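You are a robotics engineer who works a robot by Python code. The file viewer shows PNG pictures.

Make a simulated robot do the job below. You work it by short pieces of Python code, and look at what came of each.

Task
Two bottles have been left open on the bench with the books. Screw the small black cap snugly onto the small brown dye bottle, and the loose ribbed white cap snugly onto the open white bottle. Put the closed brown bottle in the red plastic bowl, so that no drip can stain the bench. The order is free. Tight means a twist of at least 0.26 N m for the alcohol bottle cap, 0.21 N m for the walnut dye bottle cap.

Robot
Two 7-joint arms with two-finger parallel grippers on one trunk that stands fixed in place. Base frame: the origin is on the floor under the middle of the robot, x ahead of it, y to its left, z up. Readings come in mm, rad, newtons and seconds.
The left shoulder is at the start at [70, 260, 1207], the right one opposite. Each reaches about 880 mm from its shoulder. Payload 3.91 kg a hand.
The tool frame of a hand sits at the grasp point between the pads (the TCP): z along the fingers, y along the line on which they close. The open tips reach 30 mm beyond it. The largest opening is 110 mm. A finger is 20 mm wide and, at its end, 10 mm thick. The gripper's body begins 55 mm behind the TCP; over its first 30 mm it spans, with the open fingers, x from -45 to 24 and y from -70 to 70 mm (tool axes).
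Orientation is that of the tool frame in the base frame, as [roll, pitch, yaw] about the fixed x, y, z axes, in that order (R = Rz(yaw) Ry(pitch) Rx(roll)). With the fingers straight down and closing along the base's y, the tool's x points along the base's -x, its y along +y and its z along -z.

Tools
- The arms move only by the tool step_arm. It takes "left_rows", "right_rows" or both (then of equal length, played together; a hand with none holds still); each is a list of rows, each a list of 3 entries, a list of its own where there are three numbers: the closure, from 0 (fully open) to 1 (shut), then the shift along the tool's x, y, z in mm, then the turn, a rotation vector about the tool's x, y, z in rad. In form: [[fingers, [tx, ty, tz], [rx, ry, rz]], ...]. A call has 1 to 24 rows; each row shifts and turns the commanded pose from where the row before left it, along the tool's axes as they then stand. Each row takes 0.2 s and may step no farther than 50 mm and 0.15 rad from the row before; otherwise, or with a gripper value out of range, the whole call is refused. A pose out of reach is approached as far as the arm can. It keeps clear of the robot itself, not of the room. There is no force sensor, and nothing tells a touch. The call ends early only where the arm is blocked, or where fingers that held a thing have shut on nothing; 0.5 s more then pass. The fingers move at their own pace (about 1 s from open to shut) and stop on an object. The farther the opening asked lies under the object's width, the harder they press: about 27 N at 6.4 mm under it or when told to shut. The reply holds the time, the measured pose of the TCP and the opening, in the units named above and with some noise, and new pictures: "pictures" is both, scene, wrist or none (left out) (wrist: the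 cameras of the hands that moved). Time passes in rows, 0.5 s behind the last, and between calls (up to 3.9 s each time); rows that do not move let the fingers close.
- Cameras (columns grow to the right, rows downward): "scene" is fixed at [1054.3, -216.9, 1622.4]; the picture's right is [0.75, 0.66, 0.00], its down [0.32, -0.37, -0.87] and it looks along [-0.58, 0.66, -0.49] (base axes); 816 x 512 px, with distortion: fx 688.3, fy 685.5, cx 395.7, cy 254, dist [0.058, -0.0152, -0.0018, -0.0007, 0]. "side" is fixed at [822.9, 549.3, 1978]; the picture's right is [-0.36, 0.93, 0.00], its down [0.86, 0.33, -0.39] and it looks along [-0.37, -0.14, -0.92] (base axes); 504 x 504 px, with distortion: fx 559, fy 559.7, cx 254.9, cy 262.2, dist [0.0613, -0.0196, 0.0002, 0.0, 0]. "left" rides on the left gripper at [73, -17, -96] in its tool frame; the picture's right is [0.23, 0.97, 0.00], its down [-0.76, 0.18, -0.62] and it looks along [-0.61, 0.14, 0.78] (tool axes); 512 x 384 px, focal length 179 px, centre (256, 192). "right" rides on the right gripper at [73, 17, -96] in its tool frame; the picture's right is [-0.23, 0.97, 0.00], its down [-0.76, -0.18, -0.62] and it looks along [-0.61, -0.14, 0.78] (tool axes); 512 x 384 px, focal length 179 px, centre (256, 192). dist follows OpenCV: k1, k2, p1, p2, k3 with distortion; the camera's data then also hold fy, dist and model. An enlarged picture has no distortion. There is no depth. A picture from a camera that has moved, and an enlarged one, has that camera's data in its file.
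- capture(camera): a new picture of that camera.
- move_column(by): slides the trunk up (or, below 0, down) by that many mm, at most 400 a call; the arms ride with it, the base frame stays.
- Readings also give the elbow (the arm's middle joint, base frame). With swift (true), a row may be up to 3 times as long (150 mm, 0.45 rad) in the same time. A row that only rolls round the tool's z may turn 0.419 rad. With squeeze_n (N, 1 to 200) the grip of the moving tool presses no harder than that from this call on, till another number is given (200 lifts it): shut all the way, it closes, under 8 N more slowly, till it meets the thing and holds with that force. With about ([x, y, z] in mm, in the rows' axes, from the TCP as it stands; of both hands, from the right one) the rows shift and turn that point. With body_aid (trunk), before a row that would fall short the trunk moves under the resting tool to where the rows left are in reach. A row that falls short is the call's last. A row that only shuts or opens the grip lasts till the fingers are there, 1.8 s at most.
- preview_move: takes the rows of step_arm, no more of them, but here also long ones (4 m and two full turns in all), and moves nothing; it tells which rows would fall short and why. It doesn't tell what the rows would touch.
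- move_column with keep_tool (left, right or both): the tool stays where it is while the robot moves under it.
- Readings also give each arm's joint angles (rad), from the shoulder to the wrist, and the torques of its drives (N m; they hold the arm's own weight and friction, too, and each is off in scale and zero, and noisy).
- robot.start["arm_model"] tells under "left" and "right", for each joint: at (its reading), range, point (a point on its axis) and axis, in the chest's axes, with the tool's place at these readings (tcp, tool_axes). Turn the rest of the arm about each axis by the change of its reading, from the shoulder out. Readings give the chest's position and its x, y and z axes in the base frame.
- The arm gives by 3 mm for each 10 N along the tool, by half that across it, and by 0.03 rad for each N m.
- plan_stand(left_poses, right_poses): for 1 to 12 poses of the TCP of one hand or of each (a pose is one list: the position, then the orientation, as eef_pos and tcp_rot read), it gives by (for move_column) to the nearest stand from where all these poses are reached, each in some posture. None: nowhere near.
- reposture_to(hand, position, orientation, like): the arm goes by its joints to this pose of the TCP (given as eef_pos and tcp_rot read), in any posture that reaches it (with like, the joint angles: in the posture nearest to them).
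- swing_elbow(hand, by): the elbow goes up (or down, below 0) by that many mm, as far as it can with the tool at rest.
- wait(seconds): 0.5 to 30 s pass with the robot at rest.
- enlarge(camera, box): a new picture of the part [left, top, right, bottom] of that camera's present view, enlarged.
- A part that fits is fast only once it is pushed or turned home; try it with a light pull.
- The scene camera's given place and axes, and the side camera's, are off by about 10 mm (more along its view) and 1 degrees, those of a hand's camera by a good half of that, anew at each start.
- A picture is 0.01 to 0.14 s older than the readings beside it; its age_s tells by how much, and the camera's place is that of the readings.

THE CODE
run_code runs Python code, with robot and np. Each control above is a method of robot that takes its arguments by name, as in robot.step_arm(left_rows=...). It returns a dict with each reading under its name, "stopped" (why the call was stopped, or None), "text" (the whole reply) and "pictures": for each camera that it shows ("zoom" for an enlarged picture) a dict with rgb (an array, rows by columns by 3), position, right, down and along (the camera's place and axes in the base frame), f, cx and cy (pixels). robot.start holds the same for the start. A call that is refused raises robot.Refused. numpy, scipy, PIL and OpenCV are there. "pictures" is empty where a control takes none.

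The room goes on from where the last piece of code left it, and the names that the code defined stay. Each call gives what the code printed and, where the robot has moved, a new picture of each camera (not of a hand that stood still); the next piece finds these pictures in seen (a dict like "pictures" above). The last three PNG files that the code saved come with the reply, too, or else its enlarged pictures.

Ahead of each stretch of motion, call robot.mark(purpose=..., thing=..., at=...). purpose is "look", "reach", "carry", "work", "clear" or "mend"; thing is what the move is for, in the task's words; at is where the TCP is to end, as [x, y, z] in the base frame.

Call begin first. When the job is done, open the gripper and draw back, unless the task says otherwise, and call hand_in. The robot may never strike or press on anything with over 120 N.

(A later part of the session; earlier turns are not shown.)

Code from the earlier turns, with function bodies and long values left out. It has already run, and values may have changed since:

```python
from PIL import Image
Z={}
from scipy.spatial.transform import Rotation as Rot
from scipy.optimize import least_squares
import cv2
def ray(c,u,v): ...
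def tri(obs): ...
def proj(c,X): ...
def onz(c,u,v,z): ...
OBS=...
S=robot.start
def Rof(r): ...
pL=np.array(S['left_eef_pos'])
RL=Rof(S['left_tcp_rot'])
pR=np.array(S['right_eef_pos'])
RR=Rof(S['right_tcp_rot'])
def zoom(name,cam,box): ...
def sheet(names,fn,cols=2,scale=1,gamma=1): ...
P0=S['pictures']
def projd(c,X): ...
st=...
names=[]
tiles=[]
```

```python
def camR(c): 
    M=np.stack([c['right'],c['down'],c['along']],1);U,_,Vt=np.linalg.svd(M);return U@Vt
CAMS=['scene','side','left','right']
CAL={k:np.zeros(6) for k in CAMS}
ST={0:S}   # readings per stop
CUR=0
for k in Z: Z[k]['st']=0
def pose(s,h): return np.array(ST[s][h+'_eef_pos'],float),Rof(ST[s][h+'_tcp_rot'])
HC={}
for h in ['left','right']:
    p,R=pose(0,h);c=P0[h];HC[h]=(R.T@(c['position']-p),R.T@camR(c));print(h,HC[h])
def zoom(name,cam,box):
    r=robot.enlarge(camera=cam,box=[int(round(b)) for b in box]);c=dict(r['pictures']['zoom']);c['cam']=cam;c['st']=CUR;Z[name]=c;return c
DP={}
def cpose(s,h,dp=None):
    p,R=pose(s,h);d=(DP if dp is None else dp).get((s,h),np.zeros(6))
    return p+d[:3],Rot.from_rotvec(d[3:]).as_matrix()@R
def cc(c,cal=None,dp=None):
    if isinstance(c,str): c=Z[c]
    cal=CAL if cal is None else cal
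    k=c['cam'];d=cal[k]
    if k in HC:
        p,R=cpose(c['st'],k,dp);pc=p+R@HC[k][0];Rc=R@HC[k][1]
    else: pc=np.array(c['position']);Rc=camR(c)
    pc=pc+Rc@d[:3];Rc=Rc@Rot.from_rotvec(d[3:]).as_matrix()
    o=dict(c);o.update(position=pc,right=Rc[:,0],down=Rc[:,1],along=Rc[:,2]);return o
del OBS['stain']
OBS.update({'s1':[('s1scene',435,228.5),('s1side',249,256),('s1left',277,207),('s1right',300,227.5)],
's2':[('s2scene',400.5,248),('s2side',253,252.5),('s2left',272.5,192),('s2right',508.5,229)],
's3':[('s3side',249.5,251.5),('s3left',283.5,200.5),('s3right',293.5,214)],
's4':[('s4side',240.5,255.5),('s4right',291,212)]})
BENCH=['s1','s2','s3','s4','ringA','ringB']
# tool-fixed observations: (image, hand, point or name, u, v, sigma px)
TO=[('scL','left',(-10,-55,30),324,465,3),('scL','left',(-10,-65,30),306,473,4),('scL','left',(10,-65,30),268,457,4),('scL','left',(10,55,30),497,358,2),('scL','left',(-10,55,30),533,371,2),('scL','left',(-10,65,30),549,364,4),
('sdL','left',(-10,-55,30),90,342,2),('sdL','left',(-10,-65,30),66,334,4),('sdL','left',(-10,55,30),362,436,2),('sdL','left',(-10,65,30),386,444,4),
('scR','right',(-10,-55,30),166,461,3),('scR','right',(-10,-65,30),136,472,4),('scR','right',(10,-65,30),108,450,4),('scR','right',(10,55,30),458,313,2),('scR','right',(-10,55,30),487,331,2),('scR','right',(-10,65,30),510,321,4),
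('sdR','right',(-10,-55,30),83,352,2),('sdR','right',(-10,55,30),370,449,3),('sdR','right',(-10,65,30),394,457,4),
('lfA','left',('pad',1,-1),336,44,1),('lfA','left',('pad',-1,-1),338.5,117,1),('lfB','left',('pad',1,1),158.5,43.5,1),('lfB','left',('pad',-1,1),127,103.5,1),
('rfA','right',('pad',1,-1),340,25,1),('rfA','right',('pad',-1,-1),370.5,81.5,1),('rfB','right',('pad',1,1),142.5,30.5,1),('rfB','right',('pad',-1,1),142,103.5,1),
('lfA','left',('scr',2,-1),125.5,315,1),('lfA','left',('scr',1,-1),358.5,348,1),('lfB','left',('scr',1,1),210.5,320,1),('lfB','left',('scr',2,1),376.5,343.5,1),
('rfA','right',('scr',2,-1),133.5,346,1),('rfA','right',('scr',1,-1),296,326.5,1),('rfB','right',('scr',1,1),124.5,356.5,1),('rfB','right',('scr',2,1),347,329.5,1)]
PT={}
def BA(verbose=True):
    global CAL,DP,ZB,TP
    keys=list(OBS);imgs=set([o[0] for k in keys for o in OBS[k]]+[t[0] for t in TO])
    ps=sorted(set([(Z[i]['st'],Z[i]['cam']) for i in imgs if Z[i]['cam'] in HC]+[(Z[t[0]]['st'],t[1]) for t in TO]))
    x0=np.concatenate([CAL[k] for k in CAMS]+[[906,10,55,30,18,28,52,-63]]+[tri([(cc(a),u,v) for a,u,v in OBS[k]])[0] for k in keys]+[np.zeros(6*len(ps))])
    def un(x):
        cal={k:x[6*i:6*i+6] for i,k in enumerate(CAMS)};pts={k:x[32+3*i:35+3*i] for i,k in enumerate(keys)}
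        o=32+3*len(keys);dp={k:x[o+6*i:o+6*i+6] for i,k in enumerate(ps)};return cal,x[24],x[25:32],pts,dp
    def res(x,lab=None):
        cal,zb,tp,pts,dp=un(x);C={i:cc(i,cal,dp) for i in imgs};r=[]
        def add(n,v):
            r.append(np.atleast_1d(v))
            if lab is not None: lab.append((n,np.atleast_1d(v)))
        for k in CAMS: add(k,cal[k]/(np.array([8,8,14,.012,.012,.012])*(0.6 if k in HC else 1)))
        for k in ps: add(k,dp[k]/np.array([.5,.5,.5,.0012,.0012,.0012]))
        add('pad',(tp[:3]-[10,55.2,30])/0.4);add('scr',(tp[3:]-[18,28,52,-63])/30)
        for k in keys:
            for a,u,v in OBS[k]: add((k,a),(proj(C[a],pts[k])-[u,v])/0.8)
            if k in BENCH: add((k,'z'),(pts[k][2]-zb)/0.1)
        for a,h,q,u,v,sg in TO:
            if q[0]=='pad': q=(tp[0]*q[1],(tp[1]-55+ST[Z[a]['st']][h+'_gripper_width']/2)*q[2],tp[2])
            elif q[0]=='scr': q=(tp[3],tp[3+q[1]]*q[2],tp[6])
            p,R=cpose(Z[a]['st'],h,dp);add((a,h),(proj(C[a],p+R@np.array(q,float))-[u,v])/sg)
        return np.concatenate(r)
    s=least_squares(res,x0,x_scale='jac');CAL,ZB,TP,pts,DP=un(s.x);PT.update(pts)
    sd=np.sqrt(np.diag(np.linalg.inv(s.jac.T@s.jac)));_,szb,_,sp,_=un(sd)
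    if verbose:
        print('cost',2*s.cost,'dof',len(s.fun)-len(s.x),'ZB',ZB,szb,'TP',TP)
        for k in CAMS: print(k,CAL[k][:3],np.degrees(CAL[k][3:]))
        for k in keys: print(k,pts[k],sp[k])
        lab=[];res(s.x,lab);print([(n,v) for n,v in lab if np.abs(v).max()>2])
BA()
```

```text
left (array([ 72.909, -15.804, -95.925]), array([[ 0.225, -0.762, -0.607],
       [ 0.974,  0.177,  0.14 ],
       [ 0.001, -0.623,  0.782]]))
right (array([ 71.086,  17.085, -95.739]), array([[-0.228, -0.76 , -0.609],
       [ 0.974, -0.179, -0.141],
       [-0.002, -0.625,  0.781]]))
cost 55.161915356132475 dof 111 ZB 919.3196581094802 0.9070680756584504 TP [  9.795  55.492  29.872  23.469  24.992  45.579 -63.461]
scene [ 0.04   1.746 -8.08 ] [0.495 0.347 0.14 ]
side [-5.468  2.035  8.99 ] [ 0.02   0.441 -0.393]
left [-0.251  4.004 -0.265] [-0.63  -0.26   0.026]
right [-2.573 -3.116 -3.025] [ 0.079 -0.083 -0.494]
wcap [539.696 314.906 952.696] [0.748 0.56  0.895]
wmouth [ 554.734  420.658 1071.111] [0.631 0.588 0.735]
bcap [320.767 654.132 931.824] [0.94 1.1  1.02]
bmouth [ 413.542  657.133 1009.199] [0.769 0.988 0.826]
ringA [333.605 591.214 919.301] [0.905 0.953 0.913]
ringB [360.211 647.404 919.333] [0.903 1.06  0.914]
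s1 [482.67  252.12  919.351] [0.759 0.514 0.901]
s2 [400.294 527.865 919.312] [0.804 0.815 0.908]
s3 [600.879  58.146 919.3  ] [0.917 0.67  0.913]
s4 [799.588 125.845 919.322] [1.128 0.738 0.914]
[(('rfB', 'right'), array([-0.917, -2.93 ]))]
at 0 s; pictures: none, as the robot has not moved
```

```python
def axis_rz(c,u,v,xy):
    "closest approach of a pixel ray to a vertical axis: radius and height"
    p,d=ray(c,u,v);t=((np.array(xy[:2])-p[:2])@d[:2])/(d[:2]@d[:2]);X=p+t*d
    return round(float(np.linalg.norm(X[:2]-xy[:2])),1),round(float(X[2]-ZB),1)
c=cc('sc1')
print('wcap',[axis_rz(c,*q,PT['wcap']) for q in [(236.5,383),(320.5,380)]])
print('wbot',[axis_rz(c,*q,PT['wmouth']) for q in [(414,91),(483,91),(413,147),(399,185),(398,335),(490,335),(493,185)]])
c=cc('sc2')
print('bcap',[axis_rz(c,*q,PT['bcap']) for q in [(222,255),(299,255)]])
print('bbot',[axis_rz(c,*q,PT['bmouth']) for q in [(456.5,139),(518.5,139),(456,178),(423,218),(546,222),(420,368),(541,370)]])
def circ(xy,r,z,n=72):
    a=np.linspace(0,2*np.pi,n,endpoint=False);return np.stack([xy[0]+r*np.cos(a),xy[1]+r*np.sin(a),np.full(n,z)],1)
def fitcirc(obs,x0):
    def f(x): return [np.linalg.norm(onz(c,u,v,x[2])[:2]-x[:2])-x[3] for c,u,v in obs]
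    s=least_squares(f,x0);return s.x,np.abs(s.fun).max()
for k in CAMS: Z['F0'+k]=dict(P0[k],cam=k,st=0)
cB=cc('scB');cS=cc('F0side');cR=cc('r1');cF=cc('F0scene')
o=[(cB,*q) for q in [(209,195),(410,73),(678,245),(480,372),(300,89),(600,139),(300,318)]]+[(cS,*q) for q in [(181,448),(244,384),(310,445)]]+[(cR,*q) for q in [(505,312),(430,258)]]
BOWL,e=fitcirc(o,[720,520,1000,110]);print('bowl',BOWL,e)
print('bowl floor',[np.linalg.norm(onz(cB,*q,ZB+3)[:2]-BOWL[:2]) for q in [(520,251),(575,300),(594,340),(380,215)]])
print('bench edge',onz(cS,0,256,ZB),onz(cS,504,171,ZB),onz(cF,196,505,ZB),onz(cF,345,212,ZB))
print('bookend',onz(cF,606,299,ZB),onz(cF,684,304,ZB),onz(cF,585,267,ZB))
# shelf front edge as the meet of two planes
def plane(c,a,b):
    p,d1=ray(c,*a);_,d2=ray(c,*b);n=np.cross(d1,d2);n/=np.linalg.norm(n);return n,n@p
n1,d1=plane(cS,(85,503),(504,417));n2,d2=plane(cF,(606,0),(816,312))
for y in [300,500,700]:
    print('shelf',np.linalg.solve(np.array([n1,n2,[0,1,0]]),[d1,d2,y]))
zoom('camL','scene',[270,60,400,150]);zoom('shelf','scene',[560,0,816,340])
```

```text
wcap [(19.7, 34.0), (20.1, 33.9)]
wbot [(16.3, 151.1), (16.5, 152.2), (16.4, 118.5), (22.9, 95.8), (22.6, 1.2), (24.3, 3.2), (22.9, 97.5)]
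bcap [(13.1, 10.6), (13.4, 10.8)]
bbot [(9.9, 89.3), (10.0, 90.3), (9.6, 74.8), (19.9, 59.5), (20.1, 59.9), (19.4, 1.4), (20.8, 2.8)]
bowl [747.431 508.417 994.981 106.352] 1.1724070018862562
bowl floor [np.float64(83.13266092919935), np.float64(82.68254492948361), np.float64(82.45579482230146), np.float64(82.56761049562442)]
bench edge [575.549 -94.915 919.32 ] [ -1.931 815.534 919.32 ] [460.38   81.839 919.32 ] [-17.435 834.113 919.32 ]
bookend [633.062 880.729 919.32 ] [749.973 959.531 919.32 ] [544.788 967.357 919.32 ]
shelf [ 940.691  300.    1415.247]
shelf [ 814.526  500.    1417.206]
shelf [ 688.361  700.    1419.164]
at 0 s; pictures: 032_zoom.png, 033_zoom.png
```

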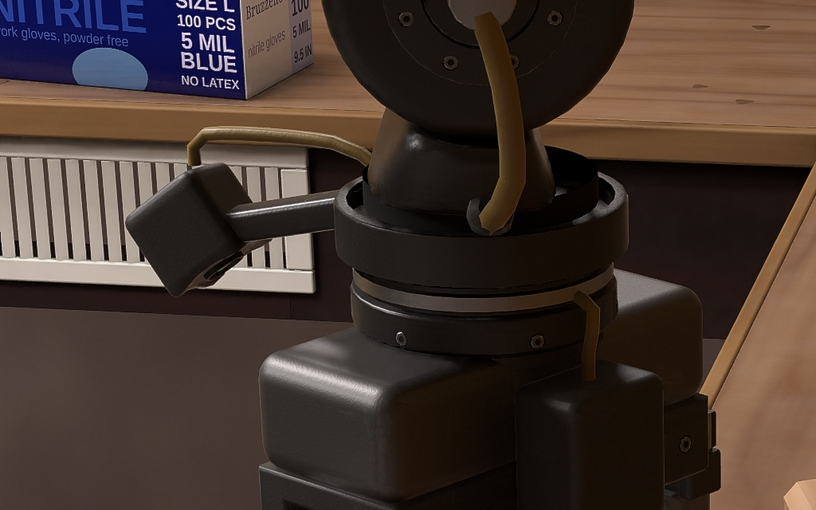

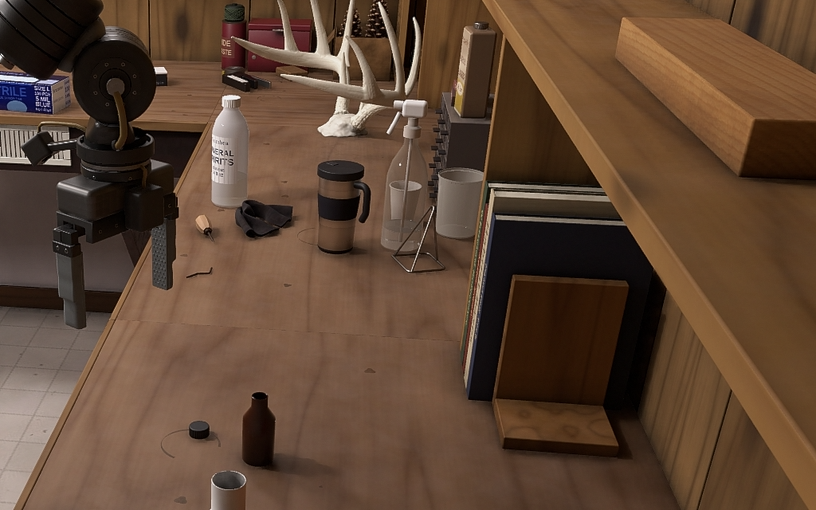

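```python
AM=S['arm_model']
def fk(h,q,chest=(1.0,0.3,1206.3),pts=False):
    m=AM[h];R=np.eye(3);t=np.zeros(3);P=[];A=[]
    for i in range(7):
        a=np.array(m['axis'][i]);a=a/np.linalg.norm(a);p=np.array(m['point'][i])
        P.append(R@p+t+chest);A.append(R@a)
        Ri=Rot.from_rotvec(a*(q[i]-m['at'][i])).as_matrix()
        t=t+R@(p-Ri@p);R=R@Ri
    X=R@np.array(m['tcp'])+t+chest;Rt=R@np.array(m['tool_axes']).T
    return (X,Rt,np.array(P),np.array(A)) if pts else (X,Rt)
def Rside(head,pitch):
    h,p=np.radians([head,pitch]);z=np.array([np.cos(h)*np.cos(p),np.sin(h)*np.cos(p),-np.sin(p)])
    x=np.array([np.cos(h)*np.sin(p),np.sin(h)*np.sin(p),np.cos(p)]);return np.stack([x,np.cross(z,x),z],1)
def Rdown(yaw): return Rof([np.pi,0,np.radians(yaw)])
def eul(R): return Rot.from_matrix(R).as_euler('xyz')
def ik(h,X,R,q0,chest=(1.0,0.3,1206.3),marg=0.03):
    rg=np.array(AM[h]['range']);lo,hi=rg[:,0]+marg,rg[:,1]-marg;q0=np.clip(q0,lo+1e-3,hi-1e-3)
    def f(q):
        x,r=fk(h,q,chest);return np.concatenate([x-X,300*Rot.from_matrix(r@R.T).as_rotvec(),0.3*(q-q0)])
    s=least_squares(f,q0,bounds=(lo,hi));return s.x,np.linalg.norm(s.fun[:6])
qR=np.array(S['right_joint angles']);qL=np.array(S['left_joint angles'])
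WB=PT['wmouth'].copy();BB=PT['bmouth'].copy()
for cz in [1206,1100,1030]:
  for head in [60,70,80]:
    for pitch in [5,12]:
        R=Rside(head,pitch);X=np.array([*WB[:2],ZB+65])-15*R[:,2]
        q,e=ik('right',X,R,[1.6,-0.35,-1.6,0.8,0,0,0],(1,0.3,cz));print(cz,head,pitch,q,round(e,1))
for off in [0,15,30,45,60]:
    R=Rside(74,10);X=np.array([*WB[:2],ZB+65])-15*R[:,2]-off*Rside(74,0)[:,2]
    print(off,robot.plan_stand(right_poses=[[*X,*eul(R)]])['text'])
```

```text
1206 60 5 [ 1.072 -0.371 -1.591  1.026  0.166 -0.313 -2.043] 39.0
1206 60 12 [ 1.133 -0.371 -1.574  1.051  0.02  -0.389 -1.952] 38.7
1206 70 5 [ 1.104 -0.371 -1.57   0.943  0.068 -0.095 -2.016] 33.3
1206 70 12 [ 1.169 -0.371 -1.568  0.969 -0.058 -0.165 -1.94 ] 33.4
1206 80 5 [ 1.145 -0.371 -1.572  0.859 -0.007  0.129 -1.99 ] 36.4
1206 80 12 [ 1.212 -0.371 -1.586  0.885 -0.111  0.066 -1.927] 36.5
1100 60 5 [ 1.318 -0.371 -1.578  1.133  0.045 -0.442 -1.804] 29.9
1100 60 12 [ 1.385 -0.371 -1.548  1.144 -0.132 -0.468 -1.688] 32.8
1100 70 5 [ 1.339 -0.371 -1.57   1.042 -0.007 -0.197 -1.787] 22.2
1100 70 12 [ 1.412 -0.371 -1.561  1.054 -0.154 -0.223 -1.693] 25.3
1100 80 5 [ 1.365 -0.371 -1.575  0.945 -0.043  0.058 -1.775] 23.5
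1100 80 12 [ 1.44  -0.371 -1.585  0.96  -0.161  0.032 -1.701] 26.5
1030 60 5 [ 1.499 -0.371 -1.561  1.166 -0.06  -0.473 -1.612] 28.4
1030 60 12 [ 1.57  -0.371 -1.534  1.164 -0.238 -0.457 -1.489] 33.1
1030 70 5 [ 1.511 -0.371 -1.566  1.072 -0.068 -0.221 -1.615] 19.9
1030 70 12 [ 1.588 -0.371 -1.559  1.074 -0.215 -0.21  -1.516] 24.6
1030 80 5 [ 1.523 -0.371 -1.577  0.971 -0.069  0.044 -1.618] 20.4
1030 80 12 [ 1.601 -0.371 -1.588  0.978 -0.186  0.047 -1.542] 24.9
0 by: None
15 by: -100.0
30 by: -200.0
45 by: -200.0
60 by: -200.0
at 0 s; pictures: scene, side
```

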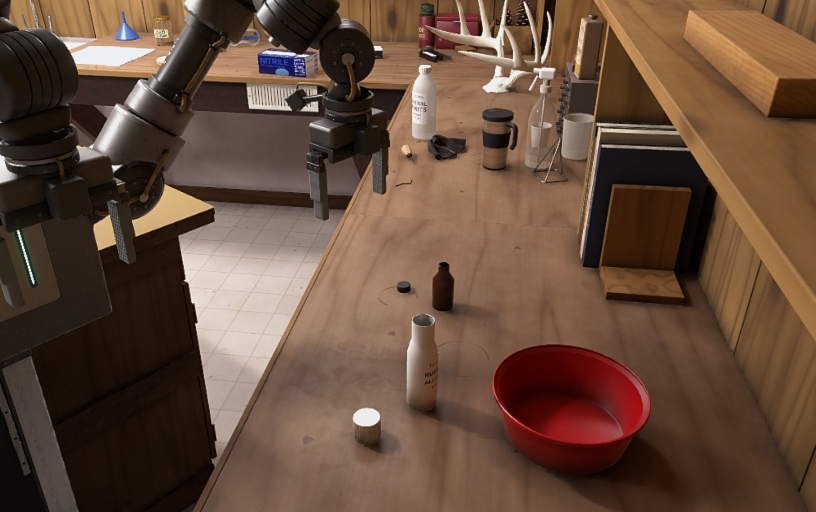

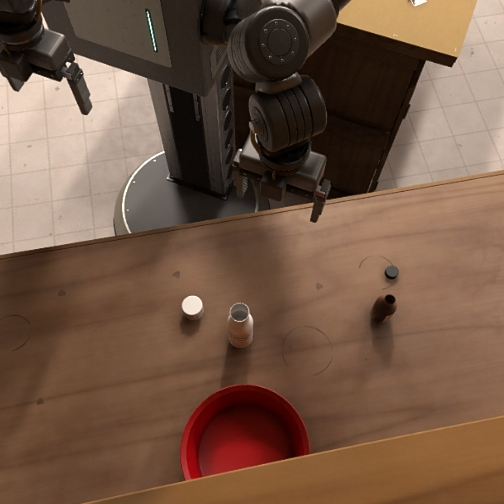

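```python
def torows(p0,R0,poses,g):
    rows=[];p,R=p0,R0
    for i,(X,Rn) in enumerate(poses):
        gi=g[i] if hasattr(g,'__len__') else g
        rows.append([float(gi),[float(a) for a in R.T@(X-p)],[float(a) for a in Rot.from_matrix(R.T@Rn).as_rotvec()]]);p,R=X,Rn
    return rows
def orth(M):
    U,_,Vt=np.linalg.svd(M);return U@Vt
def jpath(h,q0,q1,n,chest=(1.0,0.3,1206.3)):
    o=[]
    for t in np.linspace(0,1,n+1)[1:]:
        X,R=fk(h,q0+(q1-q0)*t,chest);o.append((X,orth(R)))
    return o
for cz,head,pitch,tz in [(1030,75,5,22),(1060,75,5,22),(1060,75,5,35),(1100,75,8,55)]:
    R=Rside(head,pitch);X=np.array([*WB[:2],ZB+70+1206.3-cz])-tz*R[:,2]
    q,e=ik('right',X,R,[1.6,-0.35,-1.6,0.8,0,0,-1.6],marg=0.0)
    ps=jpath('right',qR,q,16);ps[-1]=(X,R)
    r=robot.preview_move(right_rows=torows(pR,RR,ps,0));print(cz,head,pitch,tz,q,e);print(r['text'])
```

```text
1030 75 5 22 [ 1.533 -0.401 -1.572  0.968 -0.076 -0.063 -1.602] 3.6787517831253513
right hand would fall short: row 16 (row 16: joint 2 at its end (1 is at the shoulder); short by 4.0 mm and 0.035 rad; no clear posture reaches the last pose from here; with body_aid the robot looks for a place from which the rows are in reach)
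1060 75 5 22 [ 1.46  -0.401 -1.572  0.96  -0.057 -0.06  -1.674] 4.36131213969263
right hand would fall short: row 16 (row 16: joint 2 at its end (1 is at the shoulder); short by 5.0 mm and 0.052 rad; no clear posture reaches the last pose from here; with body_aid the robot looks for a place from which the rows are in reach)
1060 75 5 35 [ 1.502 -0.371 -1.647  1.017 -0.008 -0.083 -1.591] 0.0001836535259570423
every row is in reach
1100 75 8 55 [ 1.473 -0.315 -1.686  1.11  -0.018 -0.124 -1.6  ] 0.0002575573567498428
every row is in reach
at 0 s; pictures: scene, side
```

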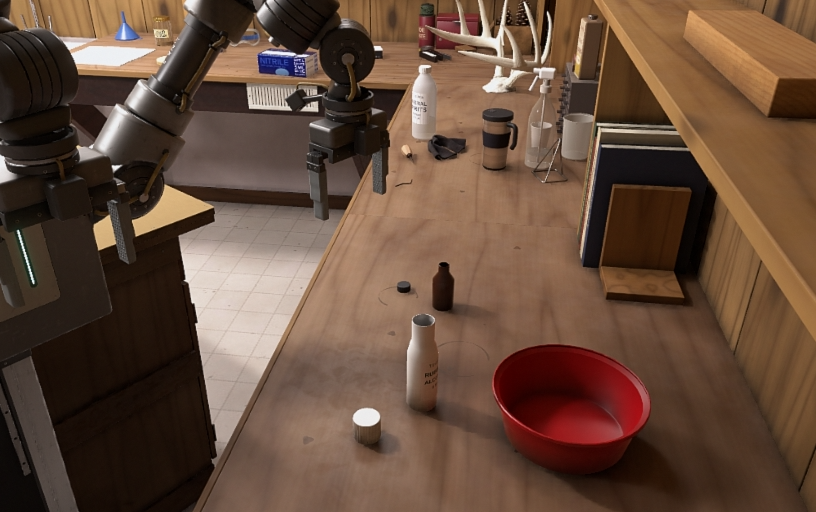

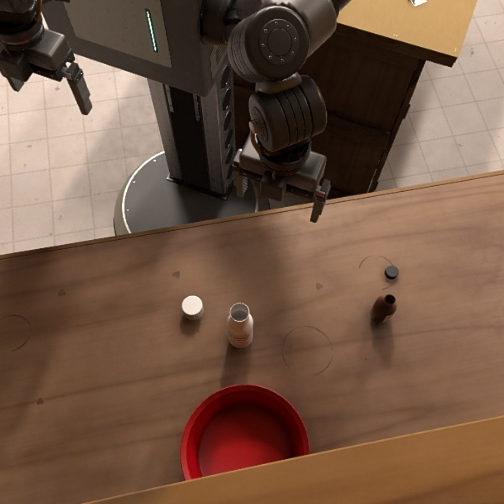

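```python
from scipy.spatial.transform import Slerp
from math import comb
def ease(n,a=0.25):
    t=(np.arange(n)+0.5)/n;v=np.minimum(1,np.minimum(t,1-t)/a);return np.cumsum(v)/v.sum()
def bez(P,R0,R1,n,a=0.3,rwin=(0,1)):
    P=np.array(P,float);k=len(P)-1;u=np.linspace(0,1,400)
    C=sum(comb(k,i)*(u**i*(1-u)**(k-i))[:,None]*P[i] for i in range(k+1))
    L=np.r_[0,np.cumsum(np.linalg.norm(np.diff(C,axis=0),axis=1)+1e-9)];L/=L[-1]
    rv=Rot.from_matrix(R0.T@R1).as_rotvec();o=[]
    for s in ease(n,a):
        w=np.clip((s-rwin[0])/(rwin[1]-rwin[0]),0,1)
        o.append((np.array([np.interp(s,L,C[:,j]) for j in range(3)]),R0@Rot.from_rotvec(rv*w).as_matrix()))
    return o
CMD={'left':(pL.copy(),RL.copy()),'right':(pR.copy(),RR.copy())};G={'left':0.,'right':0.}
def gw(w): return 1-w/110.
def mk(L=None,R=None,gl=None,gr=None):
    kw={}
    for h,ps,g in [('left',L,gl),('right',R,gr)]:
        if ps is not None: kw[h+'_rows']=torows(*CMD[h],ps,G[h] if g is None else g)
    return kw
def prev(L=None,R=None,gl=None,gr=None):
    kw=mk(L,R,gl,gr)
    for k,v in kw.items(): print(k,len(v),'max step',round(max(np.linalg.norm(r[1]) for r in v),1),round(max(np.linalg.norm(r[2]) for r in v),3))
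    print(robot.preview_move(**kw)['text'])
def show(r):
    print('t',r['time_s'],'stopped',r['stopped'],'chest',r['chest position'])
    for h in ['left','right']:
        p=np.array(r[h+'_eef_pos']);R=Rof(r[h+'_tcp_rot'])
        print(h,p,'err',p-CMD[h][0],Rot.from_matrix(R@CMD[h][1].T).as_rotvec(),'w',r[h+'_gripper_width'],'\n   q',r[h+'_joint angles'],'tau',r[h+'_joint torques'])
def go(L=None,R=None,gl=None,gr=None,quiet=False,**o):
    global CUR
    kw=mk(L,R,gl,gr);r=robot.step_arm(**kw,**o)
    for h,ps in [('left',L),('right',R)]:
        if ps is not None: CMD[h]=(ps[-1][0].copy(),ps[-1][1].copy());G[h]=kw[h+'_rows'][-1][0]
    CUR+=1;ST[CUR]=r
    if not quiet: show(r)
    if r['stopped']: print(r['text'])
    return r
WC=PT['wcap'].copy();BC=PT['bcap'].copy()
for nm,X in [('wcap',[*WC[:2],959]),('wbot',[*WB[:2],1085]),('bcap',[*BC[:2],951]),('bbot',[*BB[:2],1032]),('bowl',[705,493,1035])]:
    print(nm,ik('left',np.array(X),Rdown(180),qL))
RH=Rside(75,10);WS=WB[:2]-55*Rside(75,0)[:2,2]
HOLD=np.array([*WS,ZB+62])-12*RH[:,2]
PRE=HOLD-190*RH[:,2]
print(HOLD,PRE,np.linalg.norm(Rot.from_matrix(RR.T@RH).as_rotvec()))
n=22
Lp=bez([pL,[WC[0]-10,WC[1]+5,1190],[WC[0],WC[1],1120],[WC[0],WC[1],1005]],RL,Rdown(180),n)
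Rp=bez([pR,[440,90,1200],PRE],RR,RH,n,a=0.2)
prev(Lp,Rp)
prev(None,Rp+[(HOLD,RH)])
q=qR
for X,R in Rp[::3]+[(HOLD,RH)]:
    q,e=ik('right',X,R,q);print(X,q,round(e,1),fk('right',q,pts=True)[2][5])
```

```text
wcap (array([-1.122,  2.536,  0.832,  1.76 , -1.04 ,  0.273,  2.662]), np.float64(2.2924471176878463))
wbot (array([-0.778,  2.536,  0.51 ,  1.566, -1.037,  0.628,  2.358]), np.float64(0.0004040419364389017))
bcap (array([-0.163,  2.001, -0.436,  1.789, -0.891,  0.293,  1.831]), np.float64(0.0007763976364925569))
bbot (array([-0.466,  2.16 , -0.053,  1.52 , -0.999,  0.548,  1.814]), np.float64(0.0003496355918826196))
bowl (array([-1.122,  2.536,  0.685,  0.984, -1.078,  0.603,  1.989]), np.float64(65.26751743864399))
[537.44  356.117 983.403] [ 489.012  175.379 1016.397] 2.1716059952929676
left_rows 22 max step 20.9 0.0
right_rows 22 max step 17.8 0.123
every row is in reach
right_rows 23 max step 190.0 0.123
every row is in reach
[ 385.041   36.32  1273.301] [ 2.602 -0.064 -1.809  1.604 -1.16   1.021 -2.935] 0.0 [ 386.432   34.851 1463.291]
[ 399.667   51.35  1251.446] [ 2.452 -0.01  -1.739  1.598 -1.118  0.944 -2.741] 0.0 [ 416.661   25.652 1438.932]
[ 421.834   76.725 1210.142] [ 2.194  0.091 -1.624  1.641 -1.003  0.752 -2.413] 0.0 [ 456.149    5.665 1382.979]
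[ 440.734  101.002 1166.6  ] [ 1.948  0.178 -1.544  1.719 -0.858  0.508 -2.149] 0.0 [ 477.604  -13.617 1313.579]
[ 457.304  124.431 1121.661] [ 1.708  0.24  -1.504  1.796 -0.691  0.231 -1.972] 0.0 [ 481.618  -26.068 1235.057]
[ 472.116  147.19  1075.772] [ 1.46   0.264 -1.488  1.841 -0.493 -0.049 -1.898] 0.0 [ 470.456  -26.67  1152.388]
[ 484.672  167.903 1032.389] [ 1.212  0.245 -1.48   1.833 -0.253 -0.268 -1.932] 0.0 [ 449.79   -13.652 1076.219]
[ 489.012  175.379 1016.397] [ 1.118  0.225 -1.476  1.814 -0.147 -0.326 -1.968] 0.0 [ 440.565   -5.354 1049.388]
[537.44  356.117 983.403] [ 1.126 -0.307 -1.514  1.009 -0.094 -0.058 -2.028] 0.0 [ 488.993  175.382 1016.393]
at 0 s; pictures: scene, side
```

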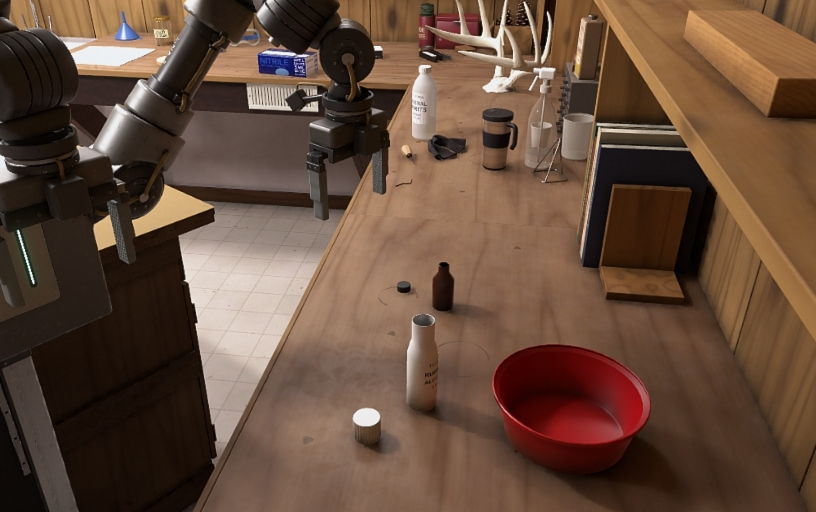

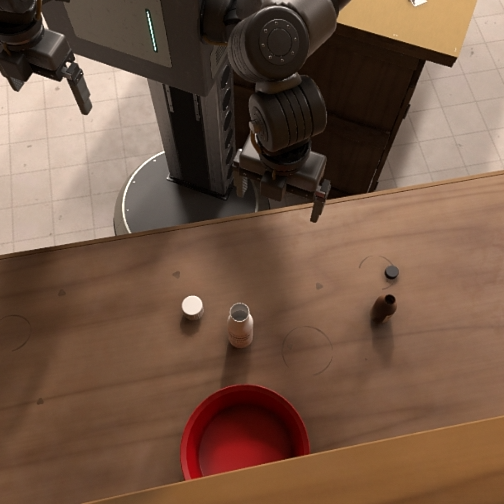

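```python
D=Rdown(180)
seq=[([*WC[:2],1100],D),([*WC[:2],959],D),([*WC[:2],1130],D),([*WB[:2],1130],D),([*WB[:2],1080],D),([*WS,1080],D),([*WB[:2],1150],D),([*BC[:2],1100],D),([*BC[:2],951],D),([*BB[:2],1050],D),([*WS-[60,0],1032],D),([600,560,1130],D),([690,500,1130],D),([705,495,1130],D),([705,495,1035],D)]
prev([(np.array(a,float),b) for a,b in seq])
def lean(R,az,ang):
    a=np.radians(az);return Rot.from_rotvec(np.radians(ang)*np.array([np.sin(a),-np.cos(a),0])).as_matrix()@R
for cz in [1280,1206,1130,1050]:
    ch=(1,.3,cz)
    print(cz,'wcap',ik('left',np.array([*WC[:2],959]),D,qL,ch))
    for X in [[705,495,1035],[700,510,1035]]:
        print('   bowl',ik('left',np.array(X,float),D,qL,ch),ik('left',np.array(X,float),D,[1.8,.5,-2.2,.8,-1,.5,2],ch))
    for ang in [20,35,50]:
        R=lean(Rdown(200),20,ang);X=np.array([735,505,1010])-22*R[:,2]
        print('   lean',ang,R[:,2],ik('left',X,R,qL,ch))
print(robot.plan_stand(left_poses=[[705,495,1035,*eul(D)],[705,495,1130,*eul(D)]])['text'])
```

```text
left_rows 15 max step 334.3 0.002
left hand would fall short: row 12, 13, 14, 15 (row 12: joint 2, 5 at its end (1 is at the shoulder); short by 14.0 mm and 0.0 rad; the last pose is in reach with the trunk moved by 50.0 mm; with body_aid the robot looks for a place from which the rows are in reach)
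1280 wcap (array([-1.122,  2.536,  0.595,  1.828, -0.746,  0.175,  2.696]), np.float64(36.03289986009188))
   bowl (array([-1.122,  2.536,  0.453,  1.129, -0.738,  0.611,  2.219]), np.float64(74.0094187073373)) (array([ 1.691,  0.37 , -2.536,  0.411, -1.137,  0.858,  1.786]), np.float64(27.988469087114314))
   bowl (array([-1.122,  2.536,  0.413,  1.107, -0.712,  0.639,  2.211]), np.float64(70.36620613530555)) (array([ 1.691,  0.393, -2.536,  0.408, -1.139,  0.856,  1.76 ]), np.float64(28.622970581103882))
   lean 20 [ 0.321  0.117 -0.94 ] (array([-1.122,  2.536,  0.41 ,  1.203, -0.546,  0.306,  2.669]), np.float64(44.82769118190847))
   lean 35 [ 0.539  0.196 -0.819] (array([-1.122,  2.536,  0.353,  1.329, -0.409, -0.005,  2.746]), np.float64(19.867332461862024))
   lean 50 [ 0.72   0.262 -0.643] (array([-1.122,  2.536,  0.261,  1.479, -0.244, -0.373,  2.79 ]), np.float64(15.518616829464673))
1206 wcap (array([-1.122,  2.536,  0.833,  1.76 , -1.041,  0.273,  2.662]), np.float64(2.1880082528253446))
   bowl (array([-1.122,  2.536,  0.681,  0.98 , -1.076,  0.607,  1.986]), np.float64(65.30302950121191)) (array([ 1.824,  0.374, -2.536,  0.453, -1.269,  0.858,  1.707]), np.float64(35.149228639393016))
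   bowl (array([-1.122,  2.536,  0.641,  0.952, -1.063,  0.638,  1.963]), np.float64(62.045612115295484)) (array([ 1.825,  0.396, -2.536,  0.449, -1.273,  0.852,  1.679]), np.float64(35.8790409840445))
   lean 20 [ 0.321  0.117 -0.94 ] (array([-1.122,  2.536,  0.639,  1.04 , -0.839,  0.372,  2.47 ]), np.float64(24.78626589961149))
   lean 35 [ 0.539  0.196 -0.819] (array([-1.064,  2.528,  0.496,  1.25 , -0.608,  0.09 ,  2.652]), np.float64(0.0005219272827543345))
   lean 50 [ 0.72   0.262 -0.643] (array([-1.046,  2.449,  0.471,  1.474, -0.464, -0.324,  2.677]), np.float64(0.0007369868762551363))
1130 wcap (array([-0.992,  2.536,  0.891,  1.75 , -1.17 ,  0.403,  2.635]), np.float64(0.0010822684297133044))
   bowl (array([-1.122,  2.536,  0.984,  0.818, -1.424,  0.456,  1.747]), np.float64(72.70732909640138)) (array([ 1.954,  0.372, -2.536,  0.485, -1.385,  0.852,  1.638]), np.float64(48.88150003204615))
   bowl (array([-1.122,  2.536,  0.953,  0.782, -1.426,  0.477,  1.707]), np.float64(70.32804065795743)) (array([ 1.955,  0.394, -2.536,  0.48 , -1.391,  0.843,  1.609]), np.float64(49.66581394917385))
   lean 20 [ 0.321  0.117 -0.94 ] (array([-1.122,  2.536,  0.944,  0.861, -1.174,  0.309,  2.212]), np.float64(24.51452126955764))
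   lean 35 [ 0.539  0.196 -0.819] (array([-0.95 ,  2.536,  0.542,  1.212, -0.74 ,  0.187,  2.589]), np.float64(0.0005583469142863816))
   lean 50 [ 0.72   0.262 -0.643] (array([-0.894,  2.461,  0.472,  1.478, -0.567, -0.214,  2.677]), np.float64(0.0006294313700250782))
1050 wcap (array([-0.917,  2.536,  1.04 ,  1.664, -1.399,  0.51 ,  2.53 ]), np.float64(0.0021175263442857516))
   bowl (array([-0.977,  2.536,  0.906,  0.866, -1.436,  0.523,  1.763]), np.float64(93.88885223081412)) (array([ 2.099,  0.382, -2.536,  0.563, -1.436,  0.834,  1.638]), np.float64(70.14753920170492))
   bowl (array([-0.972,  2.536,  0.868,  0.838, -1.436,  0.546,  1.727]), np.float64(91.6364337918127)) (array([ 2.104,  0.406, -2.536,  0.566, -1.436,  0.821,  1.617]), np.float64(71.08371890369155))
   lean 20 [ 0.321  0.117 -0.94 ] (array([-1.106,  2.536,  1.28 ,  0.715, -1.436,  0.107,  2.008]), np.float64(40.807400077889014))
   lean 35 [ 0.539  0.196 -0.819] (array([-0.92 ,  2.536,  0.769,  1.048, -1.01 ,  0.236,  2.387]), np.float64(0.002277065043685427))
   lean 50 [ 0.72   0.262 -0.643] (array([-0.763,  2.497,  0.475,  1.425, -0.658, -0.069,  2.659]), np.float64(0.0005093853494007283))
by: None
at 0 s; pictures: scene, side
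```

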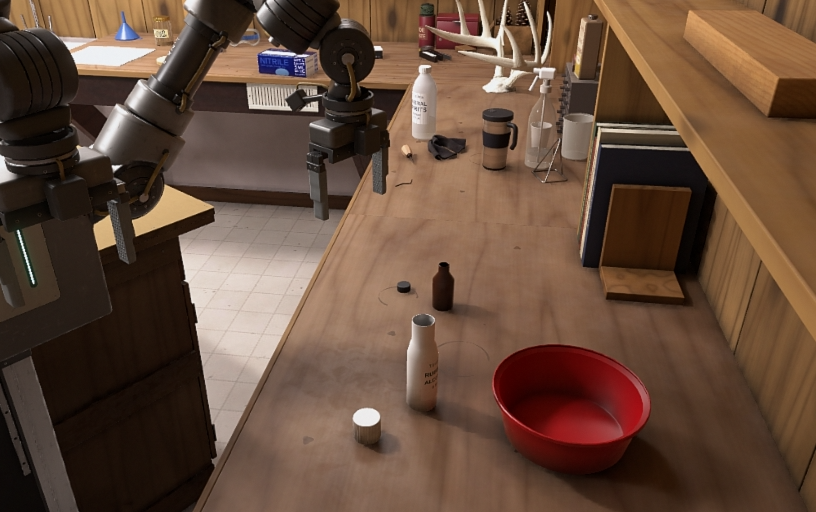

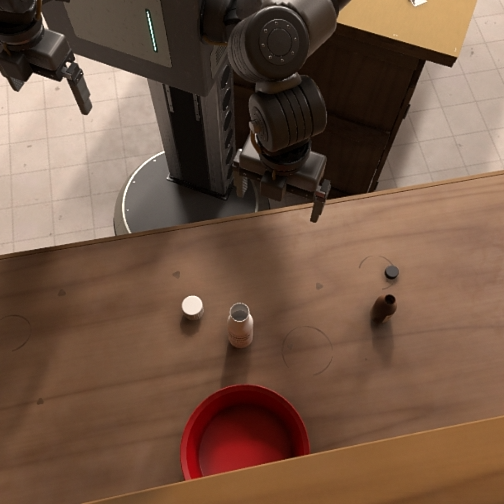

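```python
for dz in [40,60,80]:
    RB=lean(Rdown(200),20,40)
    seq=[([*WC[:2],1060],D),([*WC[:2],959],D),([*WC[:2],1130],D),([*WB[:2],1135],D),([*WB[:2],1080],D),([*WS,1080],D),([*WB[:2],1140],D),([*BC[:2],1100],D),([*BC[:2],951],D),([*BB[:2],1050],D),([470,370,1060],D),([470,370,1000],RB),([600,560,1130],RB),([725,502,1130],RB),([725,502,1000],RB)]
    prev([(np.array(a,float)+[0,0,dz],b) for a,b in seq])
    for a,b in [seq[i] for i in (1,3,6,11,13,14)]:
        print(dz,np.array(a),ik('left',np.array(a,float),b,qL,(1,.3,1206-dz),marg=0.08))
```

```text
left_rows 15 max step 332.9 0.777
left hand would fall short: row 3, 12, 13 (row 3: joint 2, 5 at its end (1 is at the shoulder); short by 12.0 mm and 0.0 rad; another posture of the arm reaches the last pose; with body_aid the robot looks for a place from which the rows are in reach)
40 [539.696 314.906 959.   ] (array([-1.072,  2.486,  0.927,  1.783, -1.155,  0.309,  2.64 ]), np.float64(9.316270486955537))
40 [ 554.734  420.658 1135.   ] (array([-0.72 ,  2.486,  0.742,  1.457, -1.386,  0.653,  2.168]), np.float64(15.319139461364314))
40 [ 554.734  420.658 1140.   ] (array([-0.71 ,  2.486,  0.738,  1.458, -1.386,  0.659,  2.167]), np.float64(17.304016648746284))
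40 [ 470  370 1000] (array([-0.544,  2.486,  0.007,  2.433, -0.347, -0.638,  2.922]), np.float64(52.54533390296827))
40 [ 725  502 1130] (array([-0.9  ,  2.486,  0.727,  1.192, -0.901,  0.104,  2.473]), np.float64(0.0012040307065034747))
40 [ 725  502 1000] (array([-1.045,  2.486,  0.536,  1.314, -0.607, -0.036,  2.635]), np.float64(0.0005671392585174756))
left_rows 15 max step 332.9 0.777
left hand would fall short: row 3, 4, 7, 12, 13 (row 3: joint 2, 5 at its end (1 is at the shoulder); short by 33.0 mm and 0.0 rad; another posture of the arm reaches the last pose; with body_aid the robot looks for a place from which the rows are in reach)
60 [539.696 314.906 959.   ] (array([-1.072,  2.486,  0.996,  1.759, -1.237,  0.333,  2.619]), np.float64(5.056974283797454))
60 [ 554.734  420.658 1135.   ] (array([-0.678,  2.486,  0.726,  1.461, -1.386,  0.674,  2.163]), np.float64(23.42241762782568))
60 [ 554.734  420.658 1140.   ] (array([-0.667,  2.486,  0.723,  1.462, -1.386,  0.68 ,  2.162]), np.float64(25.515129462704618))
60 [ 470  370 1000] (array([-0.466,  2.486,  0.003,  2.433, -0.376, -0.566,  2.922]), np.float64(55.39336331650406))
60 [ 725  502 1130] (array([-0.901,  2.486,  0.8  ,  1.144, -0.974,  0.109,  2.417]), np.float64(0.0017753433998696235))
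60 [ 725  502 1000] (array([-1.012,  2.486,  0.547,  1.31 , -0.641, -0.012,  2.624]), np.float64(0.0005571203322078771))
left_rows 15 max step 332.9 0.777
left hand would fall short: row 3, 4, 7, 12, 13 (row 3: joint 2, 5 at its end (1 is at the shoulder); short by 54.0 mm and 0.0 rad; another posture of the arm reaches the last pose; with body_aid the robot looks for a place from which the rows are in reach)
80 [539.696 314.906 959.   ] (array([-1.072,  2.486,  1.066,  1.734, -1.32 ,  0.353,  2.595]), np.float64(2.040945830290149))
80 [ 554.734  420.658 1135.   ] (array([-0.637,  2.486,  0.713,  1.464, -1.386,  0.694,  2.158]), np.float64(31.947261172955308))
80 [ 554.734  420.658 1140.   ] (array([-0.627,  2.486,  0.709,  1.465, -1.386,  0.699,  2.157]), np.float64(34.14125523860928))
80 [ 470  370 1000] (array([-0.391,  2.486,  0.002,  2.433, -0.408, -0.496,  2.922]), np.float64(57.93601608180322))
80 [ 725  502 1130] (array([-0.914,  2.486,  0.902,  1.08 , -1.062,  0.097,  2.342]), np.float64(0.0029489398147200625))
80 [ 725  502 1000] (array([-0.981,  2.486,  0.563,  1.302, -0.678,  0.013,  2.609]), np.float64(0.0005605120965419373))
at 0 s; pictures: scene, side
```

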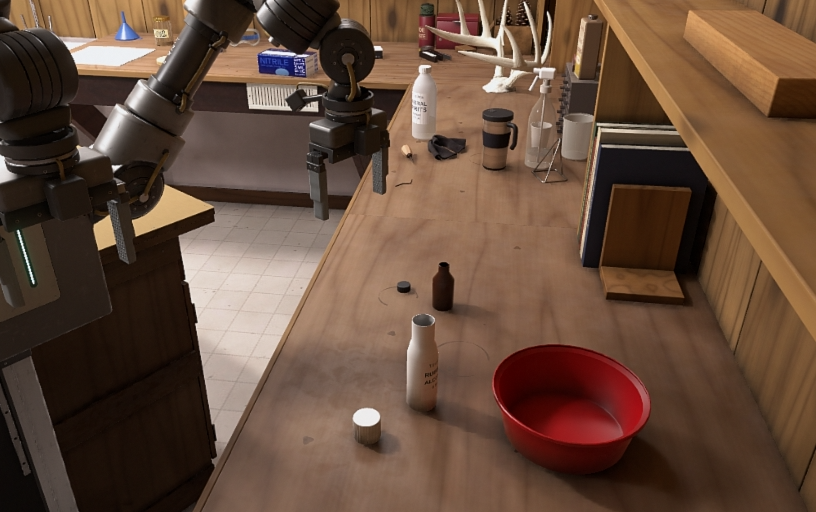

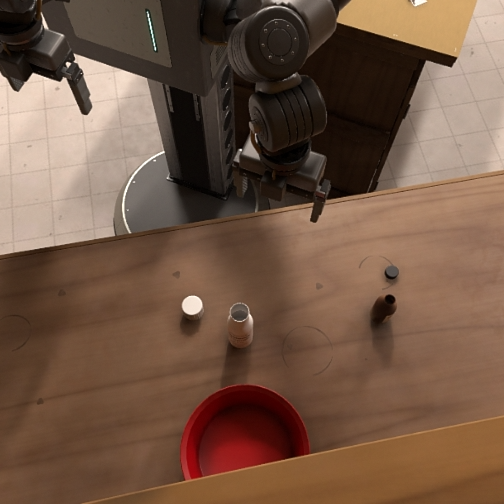

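```python
from scipy.optimize import minimize
def best(h,X,R,q0,cz=1206.3):
    rg=np.array(AM[h]['range']);ch=(1,.3,cz);q0,_=ik(h,X,R,q0,ch,0)
    def eq(v):
        x,r=fk(h,np.r_[v[:6],0],ch);return np.r_[(x-X)/300,R[:,0]@r[:,2],R[:,1]@r[:,2]]
    s=minimize(lambda v:-v[6],np.r_[q0[:6],0],constraints=[{'type':'eq','fun':eq},{'type':'ineq','fun':lambda v:np.r_[v[:6]-rg[:6,0]-v[6],rg[:6,1]-v[:6]-v[6]]}],method='SLSQP')
    return round(s.x[6],3),s.x[:6]
keys=[('wcap',[*WC[:2],959],D),('wcap up',[*WC[:2],1090],D),('wb hover',[*WB[:2],1122],D),('wb',[*WB[:2],1080],D),('ws',[*WS,1080],D),('bcap',[*BC[:2],951],D),('bb',[*BB[:2],1035],D),('bs',[450,370,1032],D),
('bs lean-30',[450,370,1000],lean(Rdown(150),-30,40)),('bs lean-60',[450,370,1000],lean(Rdown(120),-60,40)),('bowl',[725,502,1000],RB)]
for nm,X,R in keys:
    print(nm,best('left',np.array(X,float),R,qL),best('left',np.array(X,float),R,[1.8,.6,-2.2,1.5,-1,.5,2]))
```

```text
wcap (np.float64(0.024), array([-1.128,  2.542,  0.837,  1.752, -1.046,  0.275])) (np.float64(0.346), array([ 1.971,  0.626, -2.219,  1.742, -1.12 ,  0.25 ]))
wcap up (np.float64(0.057), array([-0.991,  2.509,  1.095,  1.686, -1.409,  0.442])) (np.float64(0.273), array([ 2.276,  0.571, -2.292,  1.721, -1.193,  0.528]))
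wb hover (np.float64(0.094), array([-0.835,  2.471,  0.792,  1.461, -1.372,  0.579])) (np.float64(0.151), array([ 2.333,  0.652, -2.414,  1.475, -1.315,  0.608]))
wb (np.float64(0.139), array([-0.917,  2.427,  0.831,  1.511, -1.328,  0.493])) (np.float64(0.192), array([ 2.253,  0.697, -2.374,  1.523, -1.274,  0.519]))
ws (np.float64(0.121), array([-0.939,  2.445,  0.947,  1.655, -1.345,  0.453])) (np.float64(0.236), array([ 2.269,  0.659, -2.33 ,  1.675, -1.23 ,  0.501]))
bcap (np.float64(0.568), array([-0.159,  1.998, -0.434,  1.789, -0.898,  0.291])) (np.float64(0.568), array([-0.159,  1.998, -0.434,  1.789, -0.898,  0.291]))
bb (np.float64(0.421), array([-0.463,  2.144, -0.019,  1.512, -1.045,  0.538])) (np.float64(-0.027), array([ 2.496,  1.217, -2.593,  1.403, -1.493,  0.298]))
bs (np.float64(0.273), array([-0.844,  2.293,  0.809,  2.089, -1.193,  0.311])) (np.float64(0.256), array([ 2.285,  0.856, -2.31 ,  2.087, -1.21 ,  0.308]))
bs lean-30 (np.float64(0.161), array([-0.488,  2.185, -0.124,  2.352, -0.05 , -0.254])) (np.float64(0.159), array([ 2.293,  1.401, -2.407,  2.355, -0.743, -0.246]))
bs lean-60 (np.float64(0.38), array([-0.772,  1.785,  0.604,  2.133, -0.665,  0.246])) (np.float64(0.394), array([ 0.933,  1.389, -0.815,  2.119, -1.072,  0.206]))
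bowl (np.float64(0.05), array([-1.102,  2.516,  0.453,  1.313, -0.498, -0.064])) (np.float64(0.595), array([ 1.771,  0.822, -1.97 ,  1.245, -0.871, -0.28 ]))
at 0 s; pictures: none, as the robot has not moved
```

```python
n=20
Lp=bez([pL,[WC[0]-30,WC[1]+15,1170],[WC[0],WC[1],1100],[WC[0],WC[1],995]],RL,Rdown(186),n)
Rp=bez([pR,[440,90,1200],PRE],RR,RH,n,a=0.2)
prev(Lp,Rp)
robot.mark(purpose='reach',thing='ribbed white cap',at=[float(a) for a in (*WC[:2],959)])
r=go(Lp,Rp,gl=gw(64),gr=gw(80))
print(r['text'])
```

```text
left_rows 20 max step 22.8 0.007
right_rows 20 max step 19.6 0.136
every row is in reach
t 4.7 stopped None chest [0.3, 0.7, 1205.6]
left [540.2 314.9 996.6] err [ 0.504 -0.006  1.6  ] [-0.007  0.    -0.   ] w 64.4 
   q [-1.021, 2.562, 0.784, 1.761, -1.028, 0.363, 2.777] tau [24.19, 3.12, 6.07, -3.51, 0.02, -0.04, 0.1]
right [ 491.1  176.6 1015.3] err [ 2.088  1.221 -1.097] [ 0.004 -0.004  0.001] w 80.0 
   q [1.094, 0.22, -1.443, 1.803, -0.169, -0.316, -1.99] tau [25.37, -1.28, 13.13, 3.46, 1.44, 0.46, -0.12]
time_s: 4.7
left_eef_pos: [540.2, 314.9, 996.6]
left_tcp_rot: [-3.135, -0.001, -3.037]
left_gripper_width: 64.4
left_joint angles: [-1.021, 2.562, 0.784, 1.761, -1.028, 0.363, 2.777]
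left_joint torques: [24.19, 3.12, 6.07, -3.51, 0.02, -0.04, 0.1]
left_elbow: [359.8, 450.1, 1359.8]
right_eef_pos: [491.1, 176.6, 1015.3]
right_tcp_rot: [3.127, -1.401, 1.324]
right_gripper_width: 80.0
right_joint angles: [1.094, 0.22, -1.443, 1.803, -0.169, -0.316, -1.99]
right_joint torques: [25.37, -1.28, 13.13, 3.46, 1.44, 0.46, -0.12]
right_elbow: [406.8, -310.5, 1038.8]
left joints allow a turn about the tool's z of: [5.76, -0.175]
right joints allow a turn about the tool's z of: [5.411, -1.571]
trunk travel left (down, up): [-717.0, 223.0]
chest position: [0.3, 0.7, 1205.6]
chest axes: [[1.0, 0.0, -0.0001], [0.0, 1.0, -0.0001], [0.0001, 0.0001, 1.0]]
at 5 s; pictures: scene, right, left, side
```

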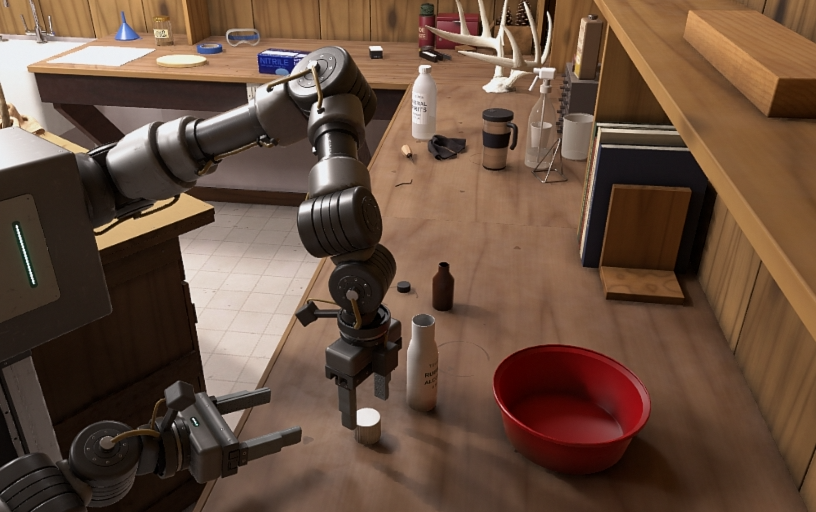

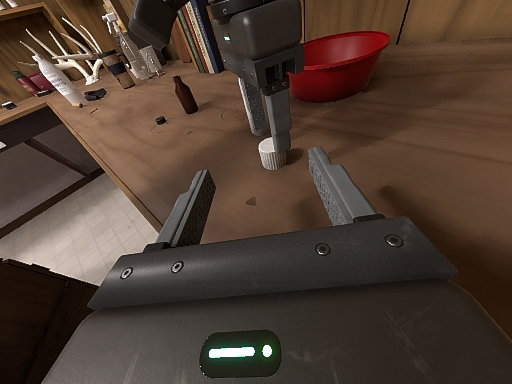

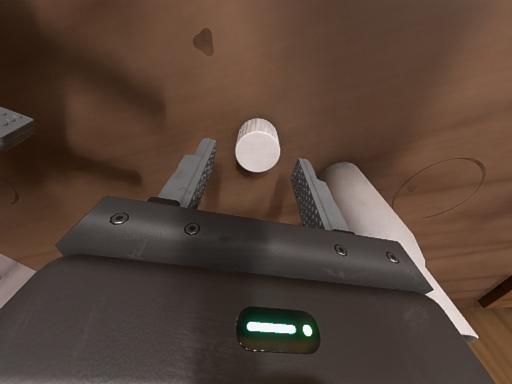

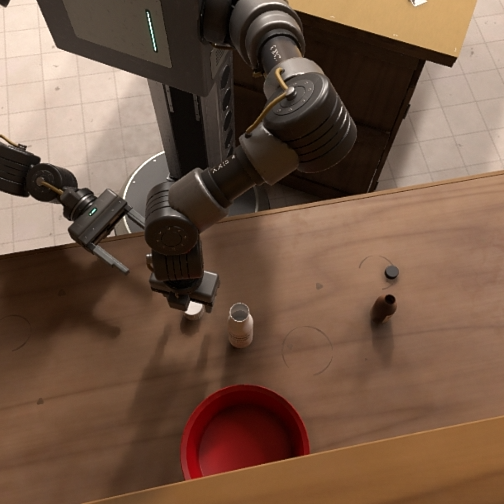

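```python
def zat(name,cam,X,half):
    c=dict(seen[cam] if cam in seen else P0[cam],cam=cam,st=CUR);u,v=projd(cc(c),X);H,W=P0[cam]['rgb'].shape[:2]
    w=half*W/H;h=half;u=np.clip(u,w,W-w);v=np.clip(v,h,H-h)
    return zoom(name,cam,[u-w,v-h,u+w,v+h])
def over(name,curves=(),pts=(),scale=2,gamma=0.8):
    c=cc(name);a=(255*(c['rgb']/255.)**gamma).astype(np.uint8);a=cv2.resize(a,None,fx=scale,fy=scale,interpolation=cv2.INTER_CUBIC)
    for C in curves:
        for u,v in proj(c,C): cv2.circle(a,(int(round(u*scale)),int(round(v*scale))),1,(0,255,0),-1)
    for X in pts:
        u,v=proj(c,X);cv2.drawMarker(a,(int(round(u*scale)),int(round(v*scale))),(255,0,255),0,9,1)
    return a
def save(ims,fn):
    h=max(i.shape[0] for i in ims);Image.fromarray(np.hstack([np.pad(i,((0,h-i.shape[0]),(0,0),(0,0))) for i in ims])).save(fn)
def tips(h):
    p,R=cpose(CUR,h);w=ST[CUR][h+'_gripper_width']/2+TP[1]-55
    return [p+R@np.array([a*TP[0],b*w,TP[2]]) for a in(1,-1) for b in (1,-1)]
zat('a_l','left',WC+[-20,-15,0],75);zat('a_r','right',WC+[-20,-15,0],55);zat('a_s','scene',WC,45)
cv=[circ(WC,19.9,WC[2],48),circ(WC,19.9,ZB,48)]
save([over('a_l',cv,tips('left')+[PT['s1']]),over('a_r',cv,tips('left')+[PT['s1']])],'a1.png')
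save([over('a_s',cv,tips('left'))],'a2.png')
r=robot.capture(camera='left');print(r['text'])
```

```text
taken
at 5 s; pictures: a2.png
```

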